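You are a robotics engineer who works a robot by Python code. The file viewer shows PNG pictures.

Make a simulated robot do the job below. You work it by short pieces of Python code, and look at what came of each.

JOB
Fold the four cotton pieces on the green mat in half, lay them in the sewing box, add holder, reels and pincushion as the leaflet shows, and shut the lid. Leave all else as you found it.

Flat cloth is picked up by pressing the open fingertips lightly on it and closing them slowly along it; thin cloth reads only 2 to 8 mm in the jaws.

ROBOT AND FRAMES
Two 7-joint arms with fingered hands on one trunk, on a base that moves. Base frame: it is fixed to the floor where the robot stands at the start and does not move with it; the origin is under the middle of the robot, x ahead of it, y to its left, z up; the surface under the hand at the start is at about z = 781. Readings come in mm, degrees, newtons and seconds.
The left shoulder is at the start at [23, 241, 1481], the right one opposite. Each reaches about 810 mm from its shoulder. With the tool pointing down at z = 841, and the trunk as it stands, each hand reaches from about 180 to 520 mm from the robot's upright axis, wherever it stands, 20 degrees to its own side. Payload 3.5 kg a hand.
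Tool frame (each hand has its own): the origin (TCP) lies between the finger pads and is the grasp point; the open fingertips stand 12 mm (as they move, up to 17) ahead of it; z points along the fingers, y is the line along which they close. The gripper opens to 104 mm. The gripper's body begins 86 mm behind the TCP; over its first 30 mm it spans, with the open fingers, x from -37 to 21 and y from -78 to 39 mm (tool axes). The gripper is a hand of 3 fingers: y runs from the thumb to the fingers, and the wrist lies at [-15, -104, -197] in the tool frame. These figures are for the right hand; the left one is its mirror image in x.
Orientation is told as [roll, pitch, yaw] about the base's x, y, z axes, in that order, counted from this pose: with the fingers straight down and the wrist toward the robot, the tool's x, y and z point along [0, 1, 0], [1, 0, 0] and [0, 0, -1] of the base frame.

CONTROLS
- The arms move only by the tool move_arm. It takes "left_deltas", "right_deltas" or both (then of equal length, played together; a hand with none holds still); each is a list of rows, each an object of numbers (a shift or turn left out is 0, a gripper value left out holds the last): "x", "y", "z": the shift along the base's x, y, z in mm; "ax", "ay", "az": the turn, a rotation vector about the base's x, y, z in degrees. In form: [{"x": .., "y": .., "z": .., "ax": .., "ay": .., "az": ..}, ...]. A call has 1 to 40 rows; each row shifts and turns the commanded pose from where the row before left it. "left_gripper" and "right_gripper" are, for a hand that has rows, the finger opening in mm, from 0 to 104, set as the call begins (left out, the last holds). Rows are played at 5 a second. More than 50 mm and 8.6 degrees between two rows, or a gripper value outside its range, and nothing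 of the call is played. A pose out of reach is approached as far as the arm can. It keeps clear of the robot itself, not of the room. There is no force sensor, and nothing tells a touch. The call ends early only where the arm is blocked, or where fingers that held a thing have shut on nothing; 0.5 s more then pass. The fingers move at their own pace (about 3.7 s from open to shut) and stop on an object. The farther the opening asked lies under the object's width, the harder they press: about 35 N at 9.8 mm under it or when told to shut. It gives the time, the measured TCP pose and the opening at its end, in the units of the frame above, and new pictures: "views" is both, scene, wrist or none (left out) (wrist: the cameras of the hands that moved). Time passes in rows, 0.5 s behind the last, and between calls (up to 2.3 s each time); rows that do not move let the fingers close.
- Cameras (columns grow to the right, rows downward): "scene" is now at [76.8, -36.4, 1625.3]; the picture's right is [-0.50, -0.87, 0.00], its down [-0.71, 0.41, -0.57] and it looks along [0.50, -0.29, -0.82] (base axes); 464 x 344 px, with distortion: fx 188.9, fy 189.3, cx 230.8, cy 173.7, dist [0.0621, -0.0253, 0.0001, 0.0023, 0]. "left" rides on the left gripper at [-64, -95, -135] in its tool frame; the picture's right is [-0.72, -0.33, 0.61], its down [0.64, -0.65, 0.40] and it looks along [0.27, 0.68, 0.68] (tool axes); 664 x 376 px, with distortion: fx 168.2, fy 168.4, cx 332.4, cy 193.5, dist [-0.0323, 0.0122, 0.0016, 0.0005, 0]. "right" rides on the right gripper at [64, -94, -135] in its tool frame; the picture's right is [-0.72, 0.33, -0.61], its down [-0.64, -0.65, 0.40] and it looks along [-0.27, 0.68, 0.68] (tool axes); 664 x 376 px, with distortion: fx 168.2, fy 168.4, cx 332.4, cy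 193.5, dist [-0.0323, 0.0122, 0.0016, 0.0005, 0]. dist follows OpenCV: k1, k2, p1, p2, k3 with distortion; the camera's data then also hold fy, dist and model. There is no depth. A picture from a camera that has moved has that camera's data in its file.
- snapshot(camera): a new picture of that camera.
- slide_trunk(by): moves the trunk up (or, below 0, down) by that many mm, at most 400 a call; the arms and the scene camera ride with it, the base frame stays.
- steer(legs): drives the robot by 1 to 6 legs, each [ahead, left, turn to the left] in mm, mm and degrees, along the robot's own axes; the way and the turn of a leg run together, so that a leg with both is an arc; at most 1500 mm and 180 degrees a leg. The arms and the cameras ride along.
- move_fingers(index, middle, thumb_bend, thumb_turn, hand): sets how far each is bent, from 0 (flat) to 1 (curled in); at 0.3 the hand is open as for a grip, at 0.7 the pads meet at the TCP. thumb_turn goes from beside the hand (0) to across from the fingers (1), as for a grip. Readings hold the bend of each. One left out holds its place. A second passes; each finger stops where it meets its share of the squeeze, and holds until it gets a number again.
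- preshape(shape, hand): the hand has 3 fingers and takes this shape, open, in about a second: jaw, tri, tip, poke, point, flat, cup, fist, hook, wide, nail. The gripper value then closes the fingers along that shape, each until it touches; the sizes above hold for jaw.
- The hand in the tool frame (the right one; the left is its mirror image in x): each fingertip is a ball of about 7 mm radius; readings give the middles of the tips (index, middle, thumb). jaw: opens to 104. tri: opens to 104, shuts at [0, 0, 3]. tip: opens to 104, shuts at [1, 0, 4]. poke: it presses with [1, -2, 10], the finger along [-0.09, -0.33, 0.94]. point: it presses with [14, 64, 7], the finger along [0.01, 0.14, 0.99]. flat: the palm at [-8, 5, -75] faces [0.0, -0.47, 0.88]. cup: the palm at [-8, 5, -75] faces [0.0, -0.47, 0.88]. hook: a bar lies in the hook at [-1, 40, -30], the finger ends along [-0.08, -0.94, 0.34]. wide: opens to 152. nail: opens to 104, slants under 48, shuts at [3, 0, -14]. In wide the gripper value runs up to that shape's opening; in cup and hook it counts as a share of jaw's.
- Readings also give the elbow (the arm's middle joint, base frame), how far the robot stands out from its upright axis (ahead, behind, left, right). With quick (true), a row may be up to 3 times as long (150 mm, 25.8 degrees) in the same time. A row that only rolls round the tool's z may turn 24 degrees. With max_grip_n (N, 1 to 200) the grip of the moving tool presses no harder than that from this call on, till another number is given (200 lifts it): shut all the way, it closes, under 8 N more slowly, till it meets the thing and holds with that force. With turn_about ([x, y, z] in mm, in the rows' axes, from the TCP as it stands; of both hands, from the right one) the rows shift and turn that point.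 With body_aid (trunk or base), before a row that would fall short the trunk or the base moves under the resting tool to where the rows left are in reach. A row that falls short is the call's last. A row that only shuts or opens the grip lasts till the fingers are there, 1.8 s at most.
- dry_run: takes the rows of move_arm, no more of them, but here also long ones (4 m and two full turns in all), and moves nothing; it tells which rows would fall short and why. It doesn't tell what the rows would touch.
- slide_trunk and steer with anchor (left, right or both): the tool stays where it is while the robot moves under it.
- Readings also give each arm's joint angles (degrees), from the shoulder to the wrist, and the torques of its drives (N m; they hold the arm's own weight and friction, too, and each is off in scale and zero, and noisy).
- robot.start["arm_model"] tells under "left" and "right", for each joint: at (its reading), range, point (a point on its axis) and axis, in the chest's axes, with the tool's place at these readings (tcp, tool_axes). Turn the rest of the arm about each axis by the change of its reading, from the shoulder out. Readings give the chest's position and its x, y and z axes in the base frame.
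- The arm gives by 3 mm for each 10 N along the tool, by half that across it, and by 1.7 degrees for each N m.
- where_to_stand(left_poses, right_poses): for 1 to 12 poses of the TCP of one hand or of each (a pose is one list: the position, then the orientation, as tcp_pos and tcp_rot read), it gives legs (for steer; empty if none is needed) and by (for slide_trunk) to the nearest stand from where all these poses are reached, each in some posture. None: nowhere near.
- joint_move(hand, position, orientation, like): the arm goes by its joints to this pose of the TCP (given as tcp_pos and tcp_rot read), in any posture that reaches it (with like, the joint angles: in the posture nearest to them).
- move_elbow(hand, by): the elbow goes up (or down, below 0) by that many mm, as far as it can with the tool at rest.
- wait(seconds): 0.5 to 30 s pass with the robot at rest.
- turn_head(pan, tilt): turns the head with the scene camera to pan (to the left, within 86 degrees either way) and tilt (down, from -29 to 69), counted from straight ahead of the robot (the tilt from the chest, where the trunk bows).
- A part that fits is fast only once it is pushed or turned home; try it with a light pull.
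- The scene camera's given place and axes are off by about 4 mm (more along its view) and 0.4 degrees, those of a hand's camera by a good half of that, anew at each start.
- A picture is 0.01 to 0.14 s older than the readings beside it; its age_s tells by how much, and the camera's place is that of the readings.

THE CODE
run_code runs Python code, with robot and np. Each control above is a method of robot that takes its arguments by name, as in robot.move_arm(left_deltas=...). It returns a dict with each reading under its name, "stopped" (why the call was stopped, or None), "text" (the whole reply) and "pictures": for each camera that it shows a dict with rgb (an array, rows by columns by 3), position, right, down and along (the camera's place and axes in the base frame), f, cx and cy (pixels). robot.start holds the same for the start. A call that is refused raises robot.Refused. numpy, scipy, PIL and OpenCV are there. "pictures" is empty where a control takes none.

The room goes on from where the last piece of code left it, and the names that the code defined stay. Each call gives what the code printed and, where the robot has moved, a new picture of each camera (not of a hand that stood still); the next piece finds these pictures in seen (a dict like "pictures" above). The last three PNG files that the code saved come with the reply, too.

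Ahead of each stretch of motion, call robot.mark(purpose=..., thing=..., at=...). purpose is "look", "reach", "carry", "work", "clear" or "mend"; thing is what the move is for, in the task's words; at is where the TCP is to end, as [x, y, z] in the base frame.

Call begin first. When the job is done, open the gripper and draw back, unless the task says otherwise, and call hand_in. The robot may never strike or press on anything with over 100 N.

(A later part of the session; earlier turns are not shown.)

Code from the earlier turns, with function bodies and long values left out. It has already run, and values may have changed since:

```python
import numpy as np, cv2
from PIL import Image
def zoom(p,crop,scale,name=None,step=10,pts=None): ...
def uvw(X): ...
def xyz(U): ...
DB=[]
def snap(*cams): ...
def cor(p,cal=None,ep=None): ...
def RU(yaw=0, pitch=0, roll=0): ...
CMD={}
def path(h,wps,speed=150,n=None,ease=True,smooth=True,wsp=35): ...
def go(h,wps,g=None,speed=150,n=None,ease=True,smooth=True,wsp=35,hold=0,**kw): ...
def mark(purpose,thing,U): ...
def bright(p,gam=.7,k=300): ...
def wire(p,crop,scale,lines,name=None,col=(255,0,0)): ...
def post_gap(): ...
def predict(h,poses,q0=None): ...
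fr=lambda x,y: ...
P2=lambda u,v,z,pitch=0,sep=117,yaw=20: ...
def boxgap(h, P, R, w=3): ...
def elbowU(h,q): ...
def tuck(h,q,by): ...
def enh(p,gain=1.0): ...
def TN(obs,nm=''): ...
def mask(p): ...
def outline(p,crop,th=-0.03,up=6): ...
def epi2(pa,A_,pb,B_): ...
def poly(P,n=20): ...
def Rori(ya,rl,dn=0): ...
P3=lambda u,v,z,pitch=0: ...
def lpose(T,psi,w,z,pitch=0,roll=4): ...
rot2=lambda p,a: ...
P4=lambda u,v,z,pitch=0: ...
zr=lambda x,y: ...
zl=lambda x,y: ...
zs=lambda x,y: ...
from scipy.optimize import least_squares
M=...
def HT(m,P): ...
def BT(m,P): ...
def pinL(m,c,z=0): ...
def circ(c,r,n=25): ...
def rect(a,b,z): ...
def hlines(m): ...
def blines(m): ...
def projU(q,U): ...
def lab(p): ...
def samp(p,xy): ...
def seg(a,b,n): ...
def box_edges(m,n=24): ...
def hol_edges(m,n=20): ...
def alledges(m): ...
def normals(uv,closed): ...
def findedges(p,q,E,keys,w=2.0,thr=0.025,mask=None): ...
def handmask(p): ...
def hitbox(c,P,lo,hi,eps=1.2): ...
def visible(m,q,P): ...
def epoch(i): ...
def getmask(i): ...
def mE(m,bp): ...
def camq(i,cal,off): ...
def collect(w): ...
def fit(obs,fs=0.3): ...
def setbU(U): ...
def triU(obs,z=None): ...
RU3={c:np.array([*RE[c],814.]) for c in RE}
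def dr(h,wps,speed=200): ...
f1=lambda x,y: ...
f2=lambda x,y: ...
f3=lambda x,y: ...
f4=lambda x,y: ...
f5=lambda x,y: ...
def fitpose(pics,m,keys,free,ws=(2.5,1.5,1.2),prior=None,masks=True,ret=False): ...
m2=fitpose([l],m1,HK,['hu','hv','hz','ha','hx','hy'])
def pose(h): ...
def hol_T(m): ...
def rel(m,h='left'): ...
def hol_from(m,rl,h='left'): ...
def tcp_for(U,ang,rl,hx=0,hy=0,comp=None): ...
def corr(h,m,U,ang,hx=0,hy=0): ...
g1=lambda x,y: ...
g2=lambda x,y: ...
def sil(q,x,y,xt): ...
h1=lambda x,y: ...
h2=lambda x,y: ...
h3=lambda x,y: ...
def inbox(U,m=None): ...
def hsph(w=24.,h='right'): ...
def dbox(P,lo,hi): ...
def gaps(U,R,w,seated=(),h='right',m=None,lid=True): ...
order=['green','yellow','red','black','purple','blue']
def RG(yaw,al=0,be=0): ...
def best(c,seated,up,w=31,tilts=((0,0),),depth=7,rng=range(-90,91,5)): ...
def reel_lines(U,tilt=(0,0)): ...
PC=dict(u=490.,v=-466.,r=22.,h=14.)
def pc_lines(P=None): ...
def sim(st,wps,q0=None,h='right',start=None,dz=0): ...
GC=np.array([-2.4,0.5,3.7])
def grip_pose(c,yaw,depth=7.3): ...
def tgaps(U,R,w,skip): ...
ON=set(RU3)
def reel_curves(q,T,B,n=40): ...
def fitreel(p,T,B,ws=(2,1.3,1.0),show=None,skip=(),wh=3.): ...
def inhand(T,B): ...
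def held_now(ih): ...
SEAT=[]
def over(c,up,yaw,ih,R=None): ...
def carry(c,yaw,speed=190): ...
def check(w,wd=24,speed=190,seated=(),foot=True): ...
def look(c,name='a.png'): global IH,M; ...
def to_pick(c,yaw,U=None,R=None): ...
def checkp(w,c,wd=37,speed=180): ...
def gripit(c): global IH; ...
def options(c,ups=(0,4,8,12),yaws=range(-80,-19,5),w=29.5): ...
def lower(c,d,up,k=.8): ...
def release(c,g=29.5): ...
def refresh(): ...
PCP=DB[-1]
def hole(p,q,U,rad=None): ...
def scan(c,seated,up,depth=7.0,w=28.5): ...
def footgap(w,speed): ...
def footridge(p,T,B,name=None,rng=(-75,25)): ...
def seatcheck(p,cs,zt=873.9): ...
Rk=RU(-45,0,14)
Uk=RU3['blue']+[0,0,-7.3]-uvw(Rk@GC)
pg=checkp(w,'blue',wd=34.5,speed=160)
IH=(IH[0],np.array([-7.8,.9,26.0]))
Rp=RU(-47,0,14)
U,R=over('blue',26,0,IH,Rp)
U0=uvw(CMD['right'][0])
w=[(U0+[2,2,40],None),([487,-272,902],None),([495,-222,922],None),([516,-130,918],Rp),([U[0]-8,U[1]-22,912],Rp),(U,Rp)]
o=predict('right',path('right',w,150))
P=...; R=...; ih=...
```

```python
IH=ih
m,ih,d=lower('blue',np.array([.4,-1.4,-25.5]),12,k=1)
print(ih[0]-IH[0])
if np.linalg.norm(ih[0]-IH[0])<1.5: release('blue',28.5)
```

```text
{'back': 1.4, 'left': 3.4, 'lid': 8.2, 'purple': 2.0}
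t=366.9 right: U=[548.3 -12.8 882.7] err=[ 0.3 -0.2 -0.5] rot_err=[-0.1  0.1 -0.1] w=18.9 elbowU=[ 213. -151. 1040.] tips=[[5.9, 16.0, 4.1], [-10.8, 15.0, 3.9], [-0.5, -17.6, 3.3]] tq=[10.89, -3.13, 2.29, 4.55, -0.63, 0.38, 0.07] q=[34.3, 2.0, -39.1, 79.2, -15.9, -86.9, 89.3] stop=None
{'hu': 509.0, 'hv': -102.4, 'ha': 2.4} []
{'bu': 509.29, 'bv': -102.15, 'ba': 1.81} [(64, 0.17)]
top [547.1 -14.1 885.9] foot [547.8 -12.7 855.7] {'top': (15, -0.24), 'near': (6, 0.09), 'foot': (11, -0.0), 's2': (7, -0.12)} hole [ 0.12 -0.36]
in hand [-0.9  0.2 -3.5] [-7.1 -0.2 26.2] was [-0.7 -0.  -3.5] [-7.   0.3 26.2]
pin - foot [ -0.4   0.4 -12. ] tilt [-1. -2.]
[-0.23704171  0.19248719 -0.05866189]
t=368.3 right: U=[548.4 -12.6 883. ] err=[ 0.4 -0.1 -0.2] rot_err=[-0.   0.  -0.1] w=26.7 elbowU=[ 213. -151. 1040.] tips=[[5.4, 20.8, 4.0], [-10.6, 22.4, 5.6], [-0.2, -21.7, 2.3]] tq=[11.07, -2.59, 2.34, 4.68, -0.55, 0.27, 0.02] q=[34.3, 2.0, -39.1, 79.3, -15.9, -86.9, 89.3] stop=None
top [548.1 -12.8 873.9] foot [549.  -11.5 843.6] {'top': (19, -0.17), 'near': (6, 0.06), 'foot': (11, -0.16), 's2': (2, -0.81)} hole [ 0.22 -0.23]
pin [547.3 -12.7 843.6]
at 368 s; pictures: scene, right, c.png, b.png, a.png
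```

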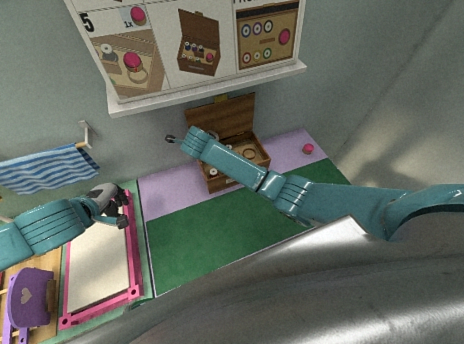

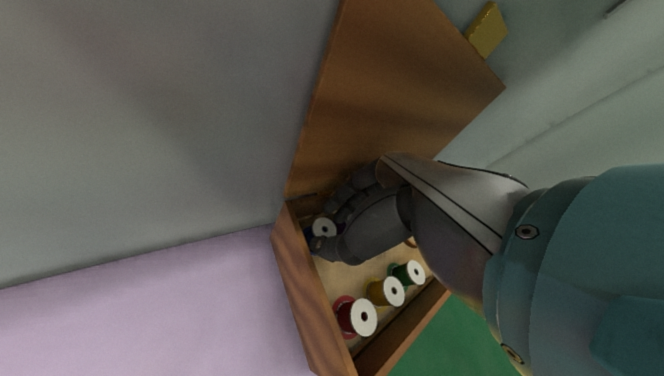

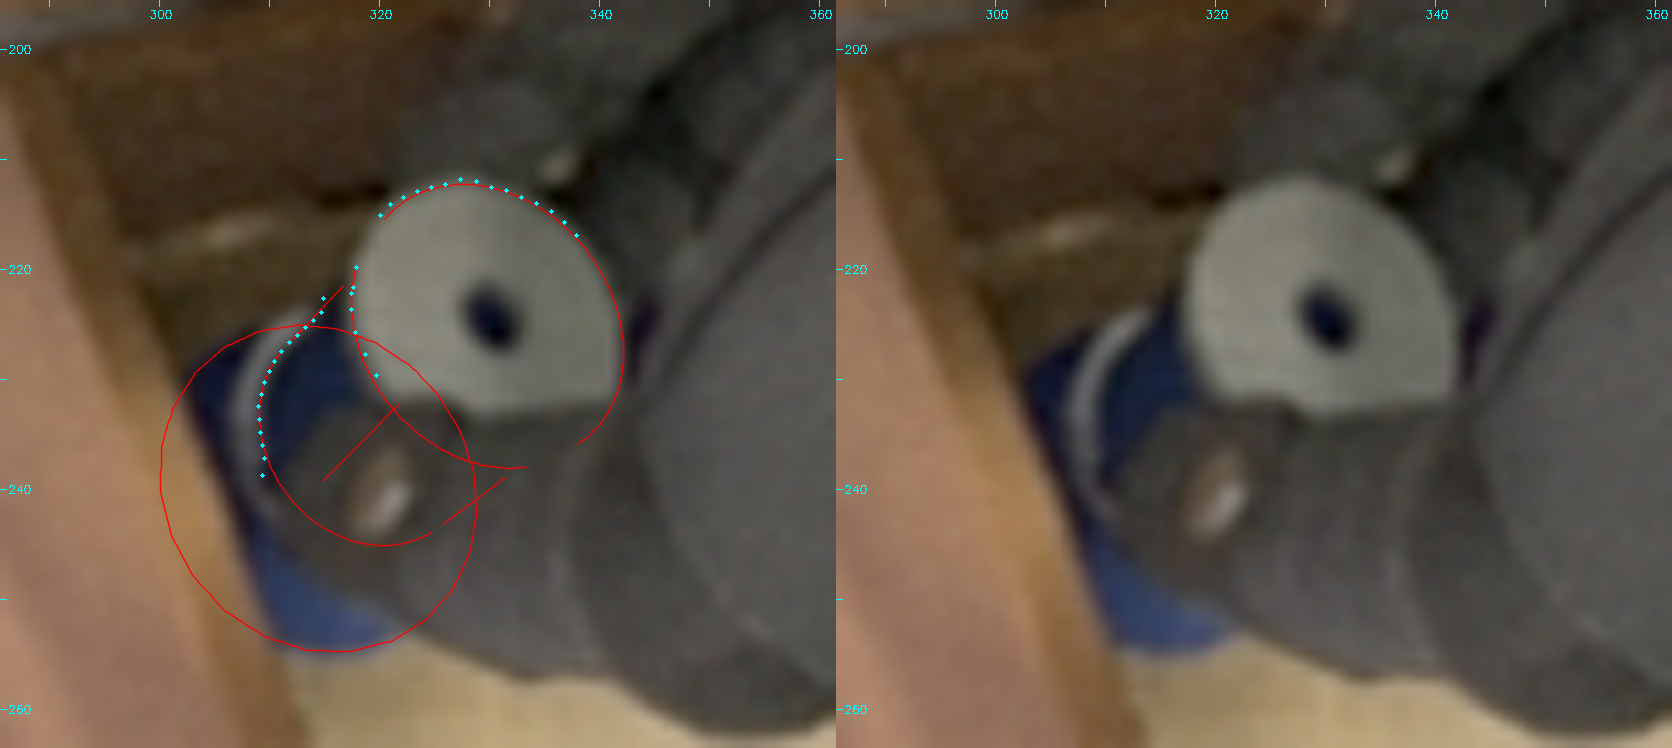

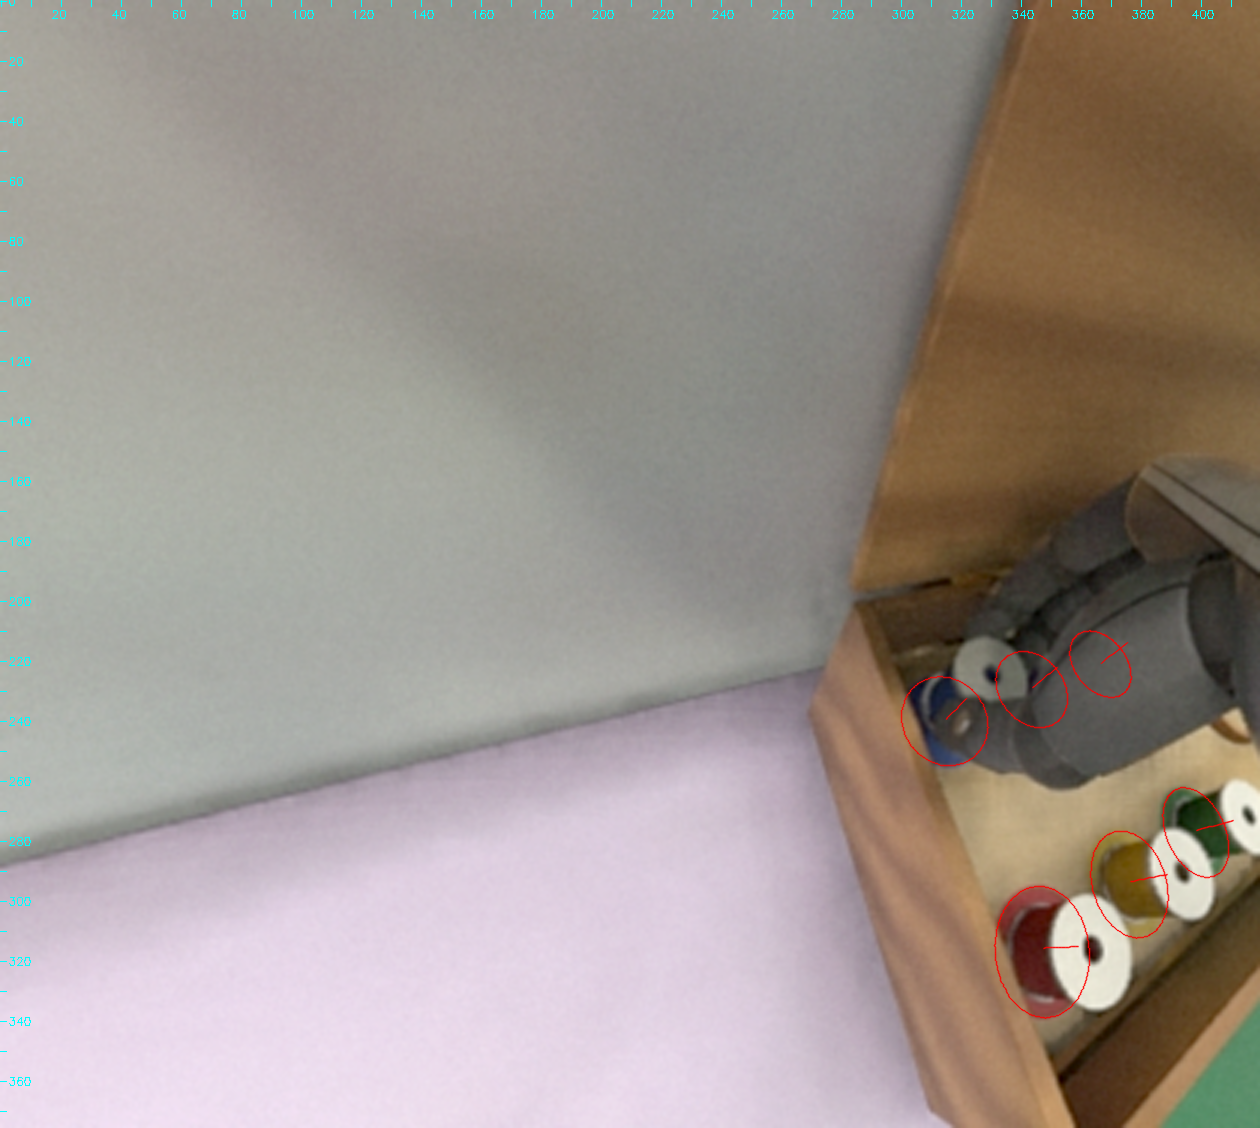

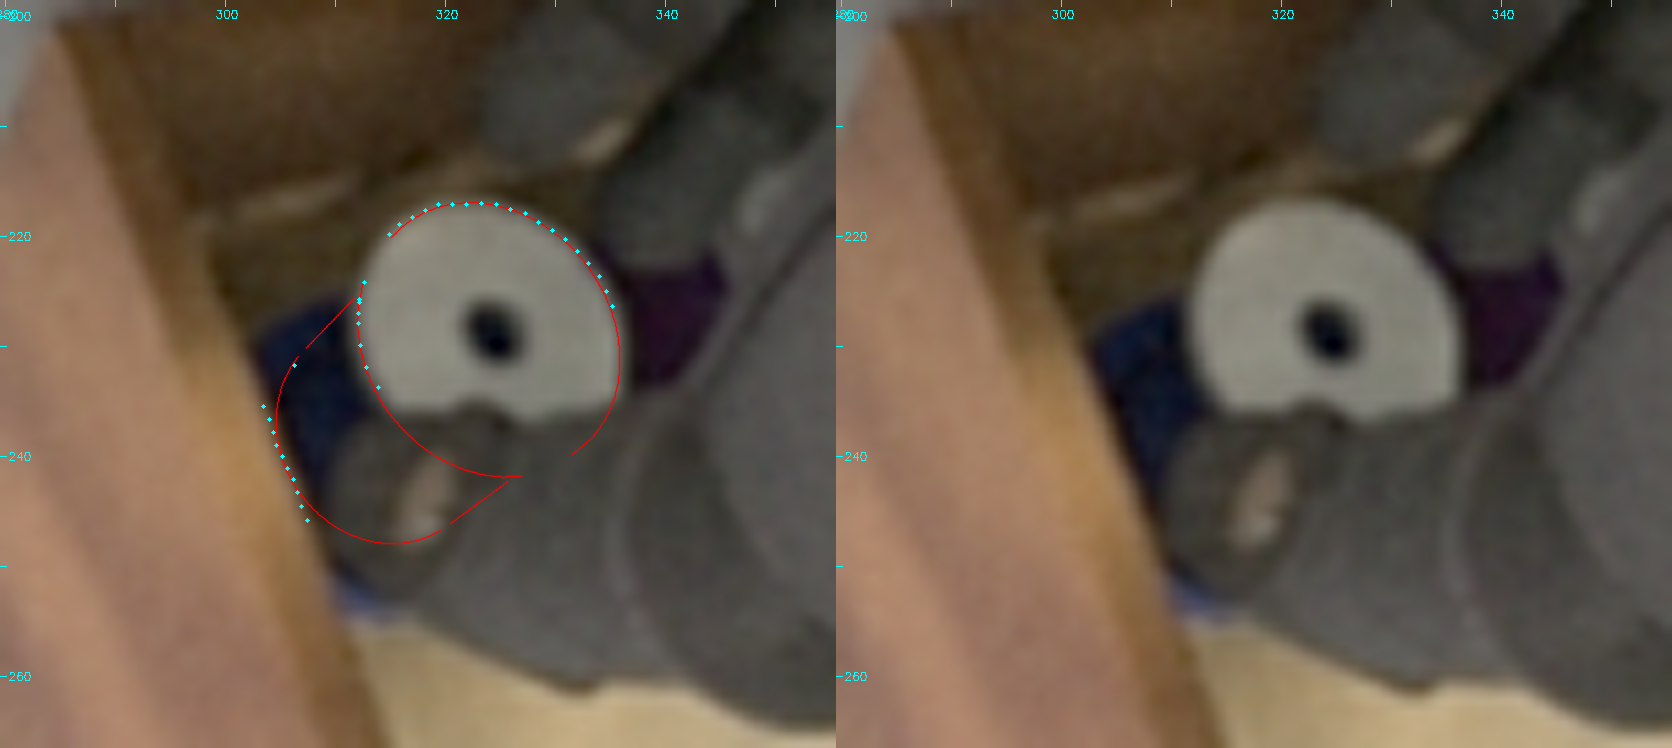

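```python
SEAT.append('blue')
vs=[]
for i in range(215,len(DB)):
    p=DB[i]
    if p['cam']!='right': continue
    q=cor(p); x=projU(q,np.array([[490.5,-467,800]]))[0]
    if 25<x[0]<640 and 25<x[1]<350 and uvw(q['position'])[1]<-150: vs.append(i); print(i,x.round(),uvw(q['position']).round())
def pcv(i,P,sc=9):
    p=DB[i] if isinstance(i,int) else i; x=projU(cor(p),np.array([[P['u'],P['v'],797]]))[0].astype(int); y0=min(x[1]-35,306)
    return wire(p,(x[0]-35,y0,x[0]+35,y0+70),sc,pc_lines(P)+[np.array([[P['u'],P['v'],782.2+P['h']],[P['u'],P['v'],812.2]])])
pu=[i for i in vs if uvw(cor(DB[i])['position'])[1]>-200][-1]
Image.fromarray(np.hstack([pcv(PCP,PC),pcv(pu,PC),pcv(191,PC)])).save('a.png')
```

```text
216 [336. 242.] [ 450. -273. 1024.]
218 [356. 264.] [ 480. -299.  964.]
219 [368. 261.] [ 479. -300.  943.]
224 [362. 204.] [ 446. -279.  942.]
228 [340. 288.] [ 514. -351.  942.]
232 [381. 202.] [ 446. -229.  942.]
236 [450. 291.] [ 469. -186.  950.]
240 [412. 200.] [ 431. -204.  954.]
at 368 s; pictures: a.png
```

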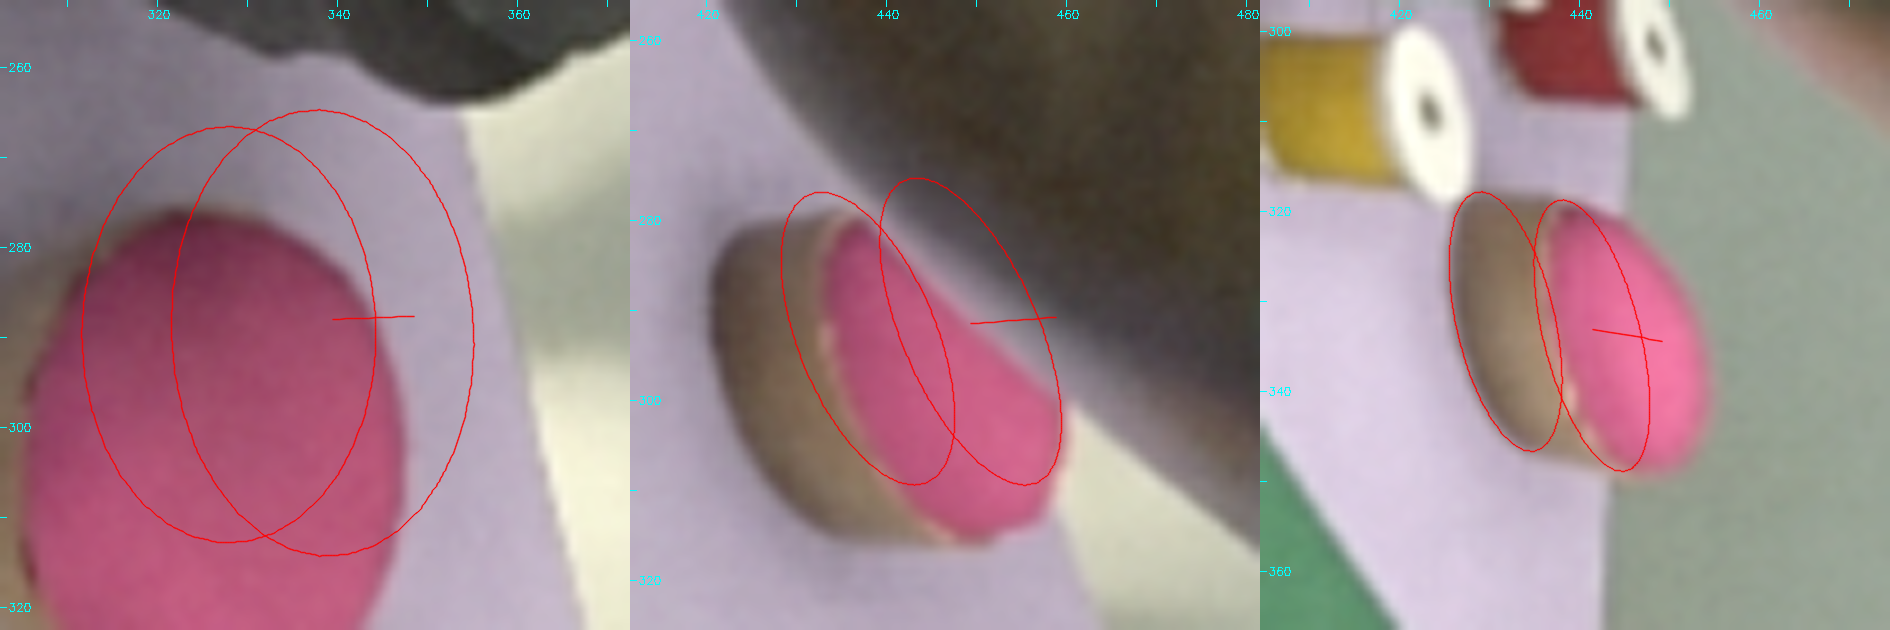

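```python
s=snap('scene')
def scv(p,P,sc=14):
    x=projU(cor(p),np.array([[P['u'],P['v'],797]]))[0].astype(int); return wire(p,(x[0]-20,x[1]-20,x[0]+20,x[1]+20),sc,pc_lines(P))
a=np.hstack([pcv(213,PC,8),pcv(216,PC,8),pcv(218,PC,8)]); b=np.hstack([scv(DB[189],PC),scv(DB[217],PC),scv(s,PC)])
Image.fromarray(np.vstack([a,b])).save('a.png')
```

```text
at 368 s; pictures: a.png
```

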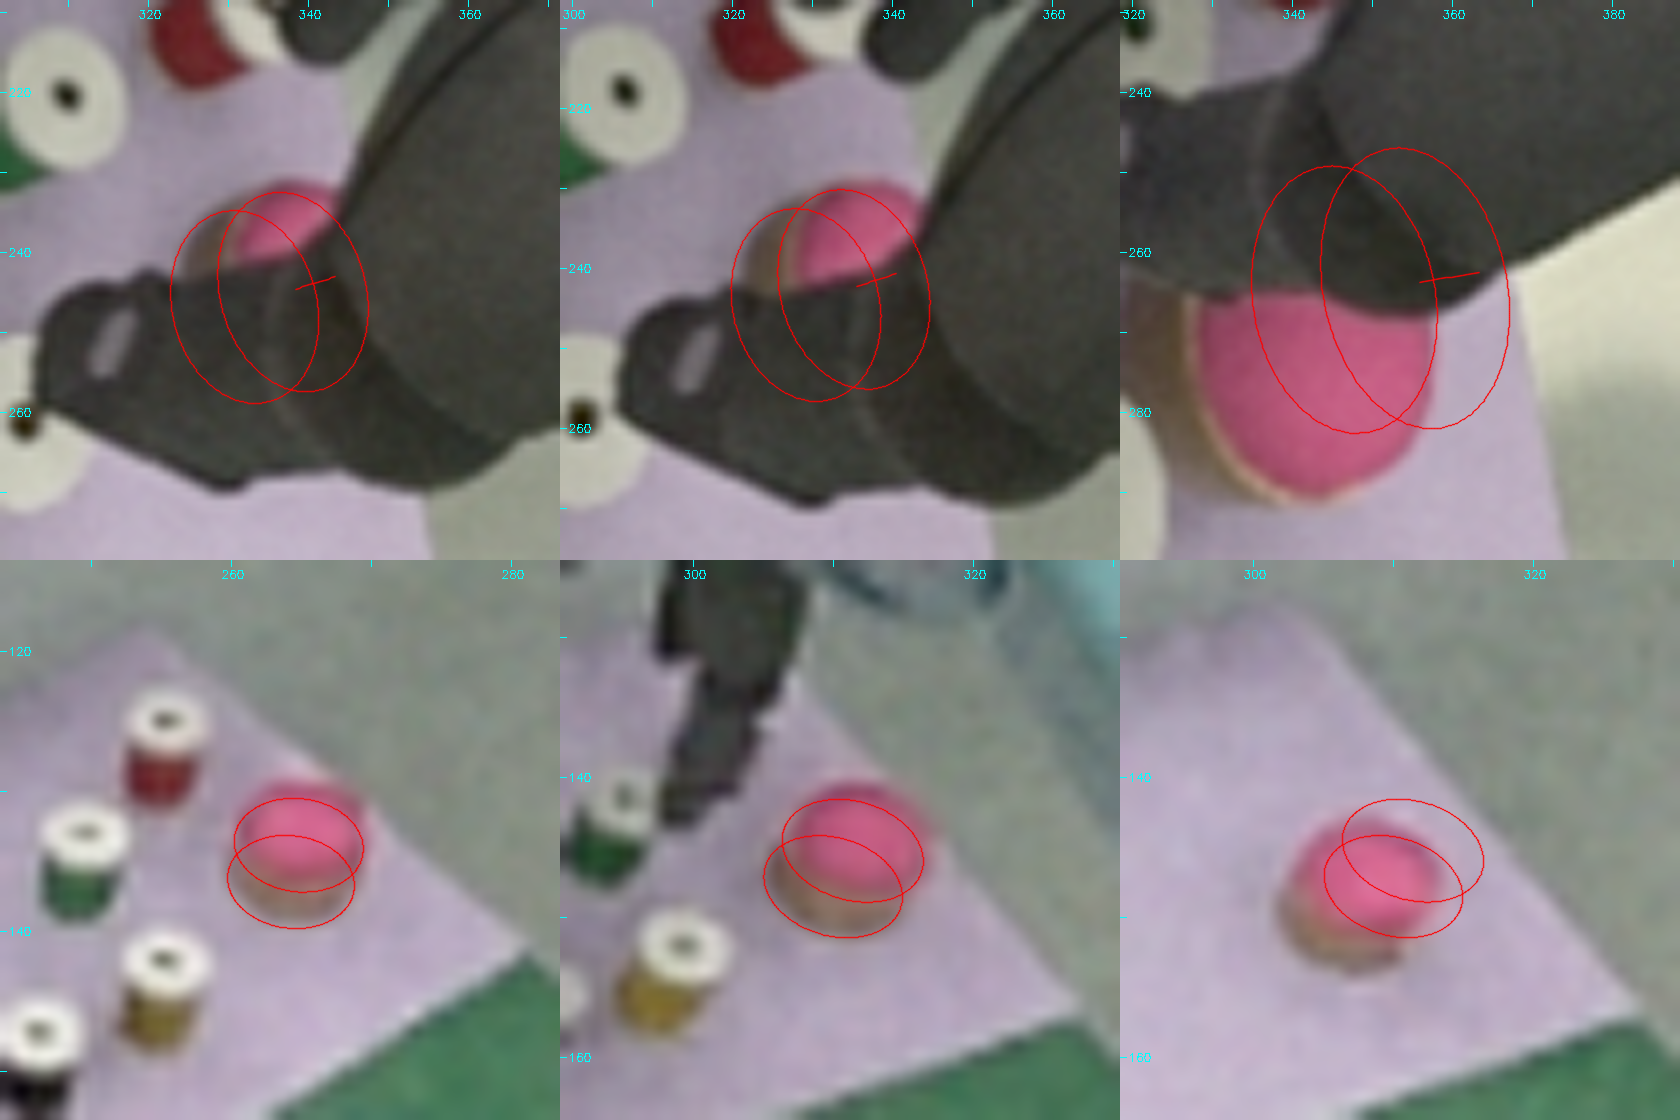

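```python
def pc_curves(q,P,C=None,ax=np.array([0,0,1.])):
    B=np.array([P['u'],P['v'],P.get('z',782.2)]) if C is None else C
    d=uvw(q['position'])-B; e1=d-(d@ax)*ax; D=np.linalg.norm(e1); e1/=D; e2=np.cross(ax,e1); a=np.arccos(P['r']/D)
    cir=lambda C,r,t:C+r*(np.cos(t)[:,None]*e1+np.sin(t)[:,None]*e2)
    E=dict(foot=cir(B,P['r'],np.linspace(-a*.95,a*.95,26)),pink=cir(B+ax*P['h'],P['r']-P.get('e',.8),np.linspace(-1.1,1.1,20)))
    for k,s_ in (('s1',1),('s2',-1)): p0=cir(B+ax*2,P['r'],np.array([s_*a]))[0]; E[k]=np.linspace(p0,p0+ax*(P['h']-4),6)
    # outline of the dome (half an ellipsoid)
    S_=np.array([P['r']-P.get('e',.8)]*2+[P.get('d',14.)]); Bm=np.stack([e1,e2,ax],1); c=(Bm.T@(uvw(q['position'])-B-ax*P['h']))/S_; n=np.linalg.norm(c); k=c/n
    b1=np.cross(k,[0,1,0]); b1/=np.linalg.norm(b1); b1*=np.sign(b1[2]); t=np.linspace(-1.3,1.3,22)
    X=k/n+np.sqrt(1-1/n**2)*(np.cos(t)[:,None]*b1+np.sin(t)[:,None]*np.array([0,1,0])); E['dome']=B+ax*P['h']+(X*S_)@Bm.T
    return E
def fitpc(pics,P,free,ws=(3,2,1.3),keys=('foot','pink','s1','s2','dome'),prior=None):
    P=dict(P); P.setdefault('d',14.); P.setdefault('e',.8); P.setdefault('z',782.2); qs=[cor(p) for p in pics]; mk=[handmask(p) for p in pics]
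    for w in ws:
        ob=[(q,findedges(p,q,pc_curves(q,P),keys,w=w,mask=k_,thr=.02)) for p,q,k_ in zip(pics,qs,mk)]; ob=[o for o in ob if o[1]]
        def res(x,raw=False):
            Q=dict(P); Q.update(zip(free,x)); r=[]
            for q,f in ob:
                E=pc_curves(q,Q); d=((projU(q,np.array([E[z[0]][z[1]] for z in f]))-np.array([z[2] for z in f]))*np.array([z[3] for z in f])).sum(1)
                r.append(d if raw else np.sign(d)*np.sqrt(np.log1p((d/(.25*w))**2))*.5)
            return r if raw else np.concatenate(r)
        s_=least_squares(res,[P[k] for k in free]); P.update(zip(free,s_.x))
    print({k:round(float(P[k]),1) for k in free},[(len(d),round(float(np.median(abs(d))),2)) for d in res(s_.x,True)]); return P
def pcv(p,P,sc=9):
    q=cor(p); x=projU(q,np.array([[P['u'],P['v'],P.get('z',782.2)+15]]))[0].astype(int); y0=min(x[1]-35,306)
    return wire(p,(x[0]-35,y0,x[0]+35,y0+70),sc,list(pc_curves(q,P).values()))
PC.update(u=479.,v=-446.5,h=18.)
PC=fitpc([DB[228],DB[236],DB[219],DB[218]],PC,['u','v']); PC=fitpc([DB[228],DB[236],DB[219],DB[218]],PC,['u','v','r','h','d'])
fitpc([s],PC,['u','v'],ws=(2,1.3)); fitpc([DB[236]],PC,['u','v'])
Image.fromarray(np.hstack([pcv(DB[228],PC),pcv(DB[236],PC),pcv(DB[219],PC)])).save('a.png')
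```

```text
{'u': 482.4, 'v': -445.1} [(33, 0.72), (64, 0.53), (29, 0.78), (28, 0.98)]
{'u': 483.6, 'v': -444.9, 'r': 20.9, 'h': 17.3, 'd': 12.8} [(20, 0.65), (61, 0.23), (39, 0.39), (37, 0.54)]
{'u': 485.7, 'v': -447.2} [(80, 0.36)]
{'u': 483.7, 'v': -445.2} [(62, 0.18)]
at 368 s; pictures: a.png
```

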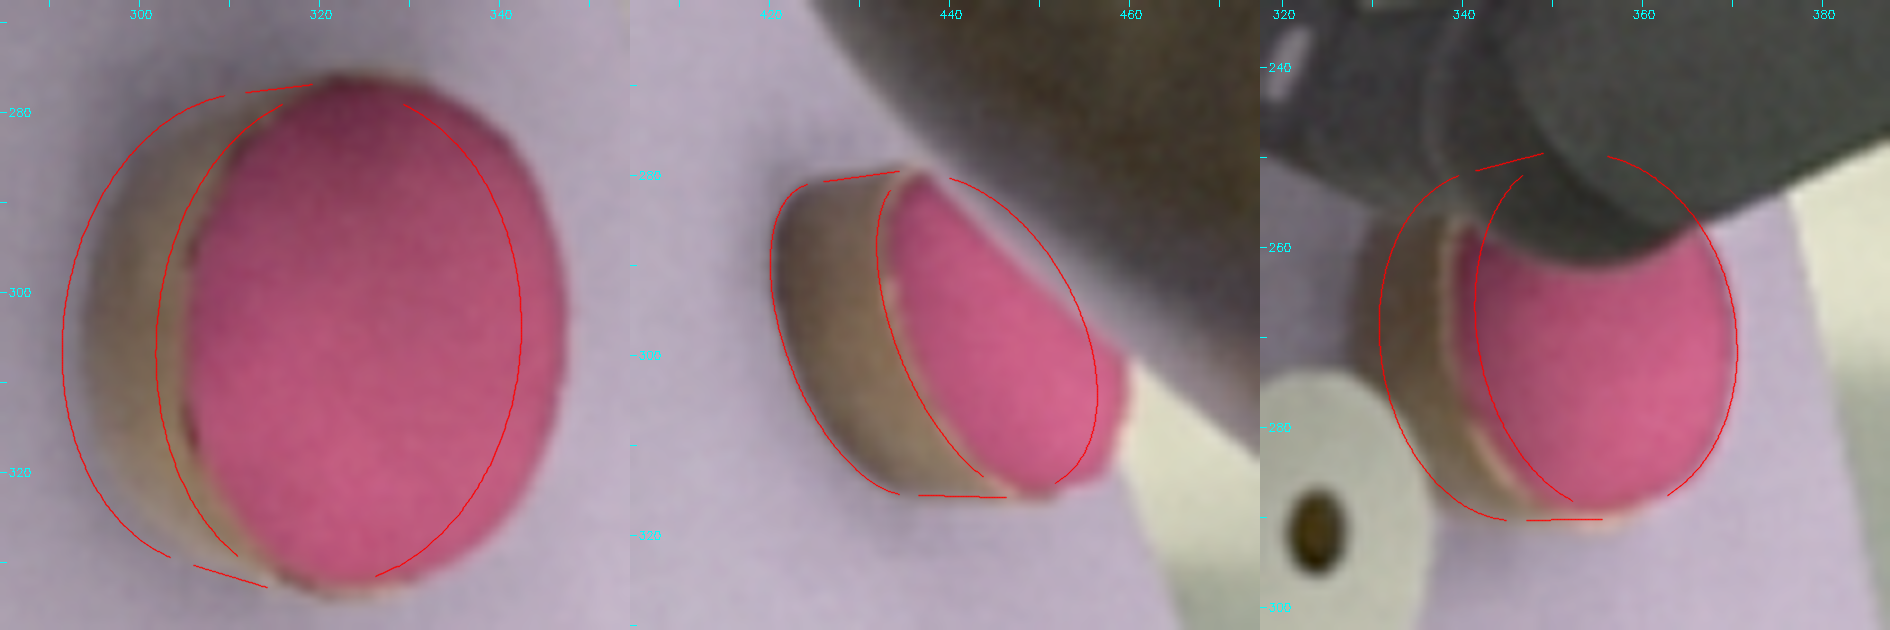

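```python
PC.update(u=483.5,v=-447.,d=16.,h=18.)
PC=fitpc([DB[228],DB[236]],PC,['u','v']); PC=fitpc([DB[228],DB[236]],PC,['u','v','r','h','d'])
fitpc([s],PC,['u','v'],ws=(2,1.3))
Image.fromarray(np.hstack([pcv(DB[228],PC),pcv(DB[236],PC),pcv(s,PC)])).save('a.png')
# ring in the present frame
for i in (236,240):
    pass
Image.fromarray(np.hstack([wire(DB[i],cr,5,[HT(M,circ([0,M['rv'],z],r_,37)) for z,r_ in ((13,26),(13,22.5),(4.6,22.5))]) for i,cr in ((236,(150,150,310,290)),(240,(70,120,250,260)))])).save('b.png')
```

```text
{'u': 483.2, 'v': -447.3} [(54, 0.66), (67, 0.42)]
{'u': 483.8, 'v': -448.2, 'r': 22.0, 'h': 18.3, 'd': 15.3} [(56, 0.37), (66, 0.29)]
{'u': 484.0, 'v': -446.4} [(80, 0.17)]
at 368 s; pictures: a.png, b.png
```

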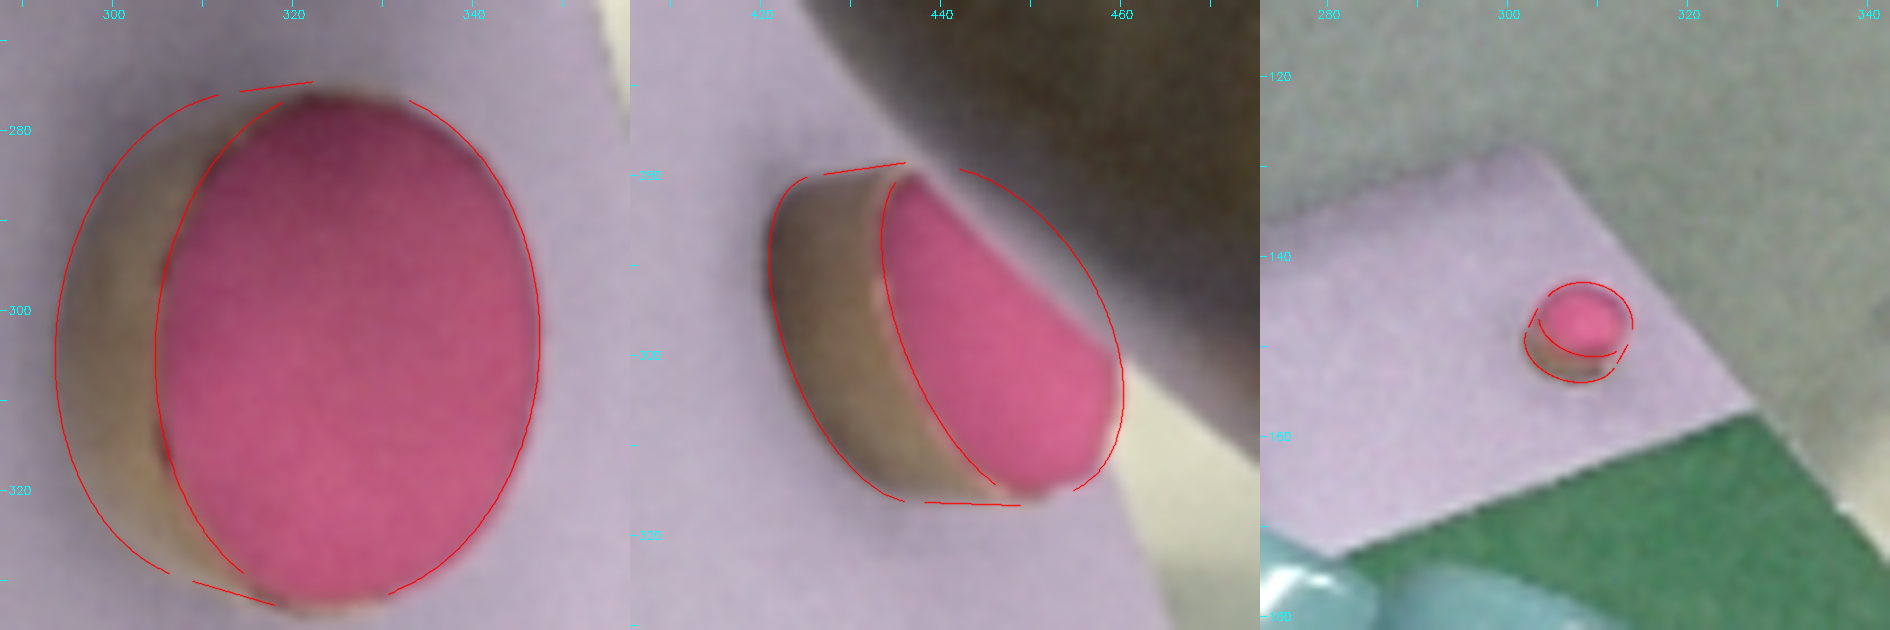

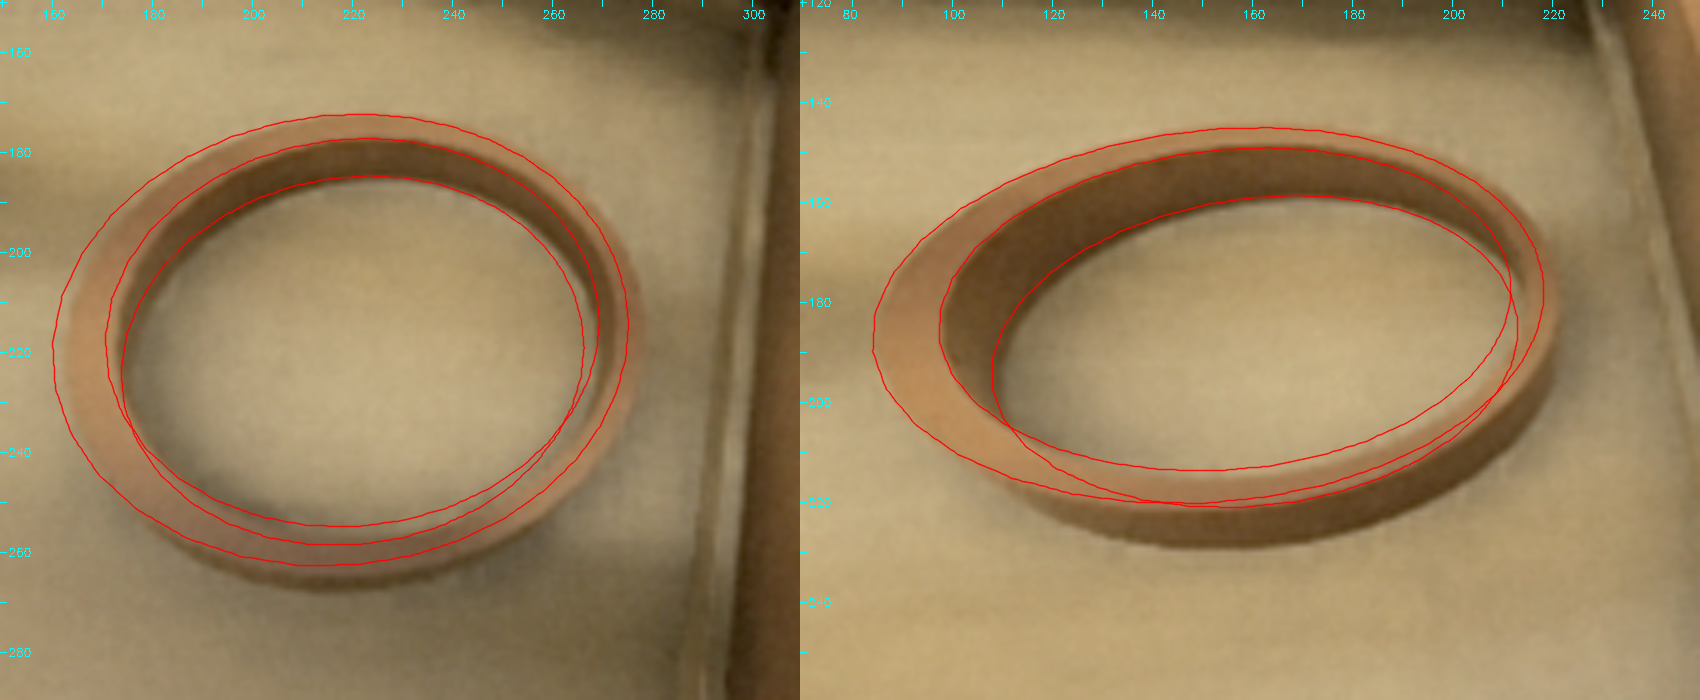

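```python
def fitring(pics,m):
    m=dict(m); m.setdefault('ru',0.); m.setdefault('ri',22.7); free=['ru','rv']+(['ri','rr'] if len(pics)>1 else [])
    cur=lambda m:{'a':HT(m,circ([m['ru'],m['rv'],m['rh']],m['ri'],41)),'b':HT(m,circ([m['ru'],m['rv'],m['rh']],m['rr'],41))}
    for w in (2.5,1.5,1.2):
        ob=[(cor(p),findedges(p,cor(p),cur(m),['a','b'],w=w,mask=handmask(p),thr=.015)) for p in pics]
        def res(x):
            mm=dict(m); mm.update(zip(free,x)); E=cur(mm); r=[]
            for q,f in ob:
                d=((projU(q,np.array([E[z[0]][z[1]] for z in f]))-np.array([z[2] for z in f]))*np.array([z[3] for z in f])).sum(1); r.append(np.sign(d)*np.sqrt(np.log1p((d/(.25*w))**2)))
            return np.concatenate(r)
        m.update(zip(free,least_squares(res,[m[k] for k in free]).x))
    print({k:round(float(m[k]),1) for k in free},HT(m,[m['ru'],m['rv'],m['hf']]).round(1)); return m
M['rv']=-75.; fitring([DB[236]],M); fitring([DB[240]],M); fitring([DB[202]],dict(m2,rv=-74.5,rr=26.,rh=13.)); M=fitring([DB[236],DB[240]],M)
PC.update(r=21.4,u=483.6,v=-447.5)
U0=uvw(CMD['right'][0])
w1=[(U0+[-3,-1,15],None),([533,-50,908],RU(-46,0,11)),([512,-150,910],RU(-44,0,6))]
checkp(w1,'pc',wd=28,speed=160)
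mark('reach','pincushion',[484.5,-445.5,800.5])
go('right',w1,speed=160)
r_,s=snap('right','scene'); seatcheck(r_,order); fitpc([s],PC,['u','v'],ws=(2,1.3))
zoom(bright(r_),(60,100,380,376),4,'a.png');
```

```text
{'ru': -0.4, 'rv': -75.2} [[ 511.8 -177.5  843.6]]
{'ru': -0.0, 'rv': -74.5} [[ 512.1 -176.8  843.6]]
{'ru': 0.6, 'rv': -74.8} [[499.   69.8 786.4]]
{'ru': -0.2, 'rv': -75.3, 'ri': 23.3, 'rr': 26.8} [[ 512.  -177.6  843.6]]
7 lef7 pur18 bla24 han21 han21 han23 han24
post [191, 191, 182, 168] q [ 28.  20. -31. 100.  -5. -95.  75.] ['every row is in reach']
t=370.2 right: U=[ 511.7 -149.9  909.6] err=[-0.3  0.1 -0.4] rot_err=[0.1 0.3 0. ] w=26.8 elbowU=[ 184. -251. 1037.] tips=[[5.4, 20.8, 4.0], [-10.6, 22.4, 5.6], [-0.2, -21.7, 2.3]] tq=[10.0, 0.8, 3.13, 4.25, -0.61, 0.17, 0.08] q=[28.0, 20.4, -30.9, 99.6, -4.6, -94.9, 74.4] stop=None
green top-pin [ 0.1 -0. ] foot-top along/across 0.2 -0.2
yellow top-pin [-0.2  0.5] foot-top along/across -0.3 -0.2
red top-pin [-0.7  0.9] foot-top along/across 0.6 0.9
black top-pin [-0.  -0.7] foot-top along/across 0.1 -0.3
purple top-pin [0.7 0.6] foot-top along/across 0.2 -0.2
blue top-pin [0.8 0.4] foot-top along/across -0.0 0.1
{'u': 484.0, 'v': -446.4} [(80, 0.21)]
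at 370 s; pictures: scene, right, a.png
```

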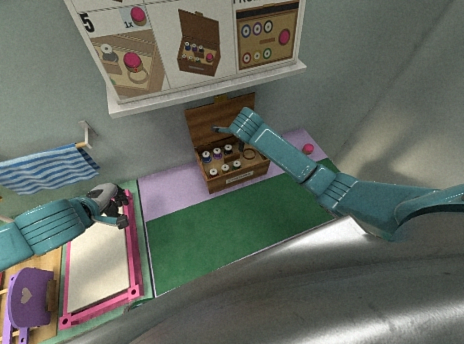

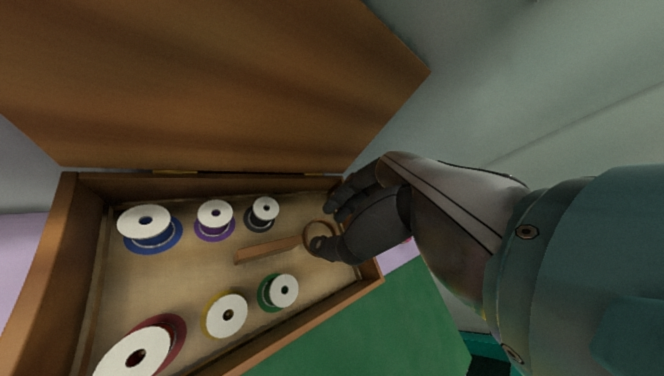

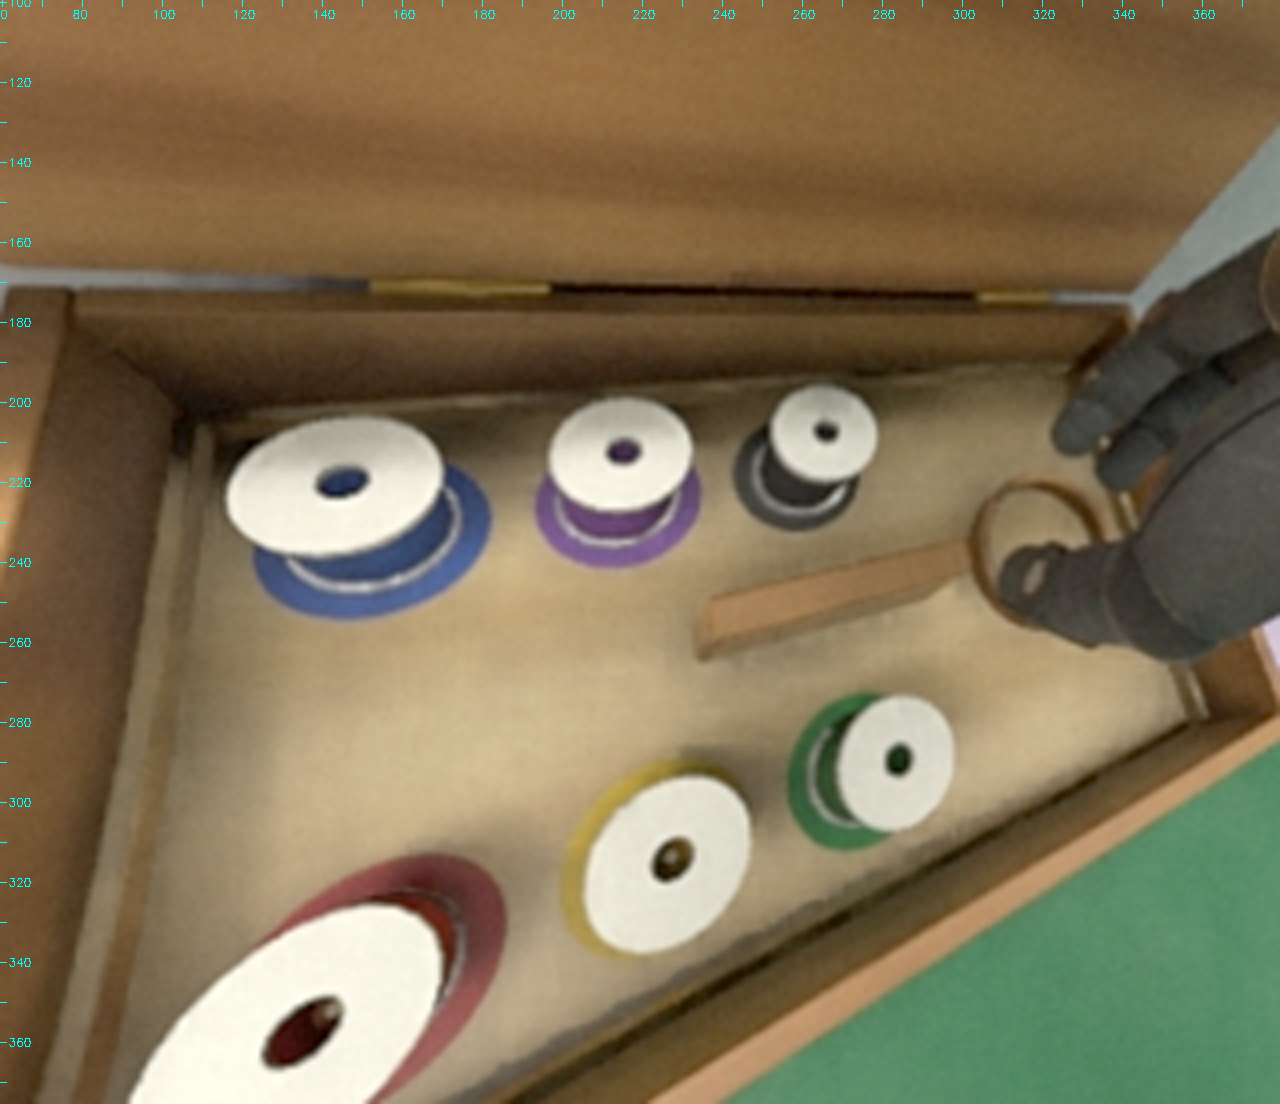

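```python
Rk=RU(-47); GP=np.array([-2.4,.5,3.7]); Uk=np.array([PC['u'],PC['v'],797.0])-uvw(Rk@GP)
w=[([503,-235,908],RU(-45,0,3)),([Uk[0]+5,Uk[1]+35,872],Rk),(Uk+[0,0,28],Rk)]
pg=checkp(w,'pc',wd=56,speed=180)
if pg>50:
    go('right',w,g=56,speed=180); r_=snap('right'); P1=fitpc([r_],PC,['u','v']); Image.fromarray(pcv(r_,P1,12)).save('a.png'); print(post_gap())
```

```text
12 han28 rig15 rig14 rig14 rig23 she43 she48 she59 wal76 wal78 wal80 wal81
post [165, 141, 108, 80, 66, 65] q [ 18.  43. -14.  75.  14. -60.  58.] ['every row is in reach']
t=373.0 right: U=[ 484.4 -444.8  829.1] err=[-0.6  0.7  0.4] rot_err=[ 0.3 -0.  -0.3] w=52.6 elbowU=[ 127. -363. 1078.] tips=[[6.1, 34.5, 4.2], [-11.8, 34.5, 4.6], [0.0, -35.1, 3.0]] tq=[8.49, 8.27, 4.39, 3.12, -0.42, 0.37, 0.01] q=[17.5, 43.3, -13.4, 75.0, 14.3, -60.7, 58.1] stop=None
{'u': 483.4, 'v': -448.5} [(40, 0.21)]
58
at 373 s; pictures: scene, right, a.png
```

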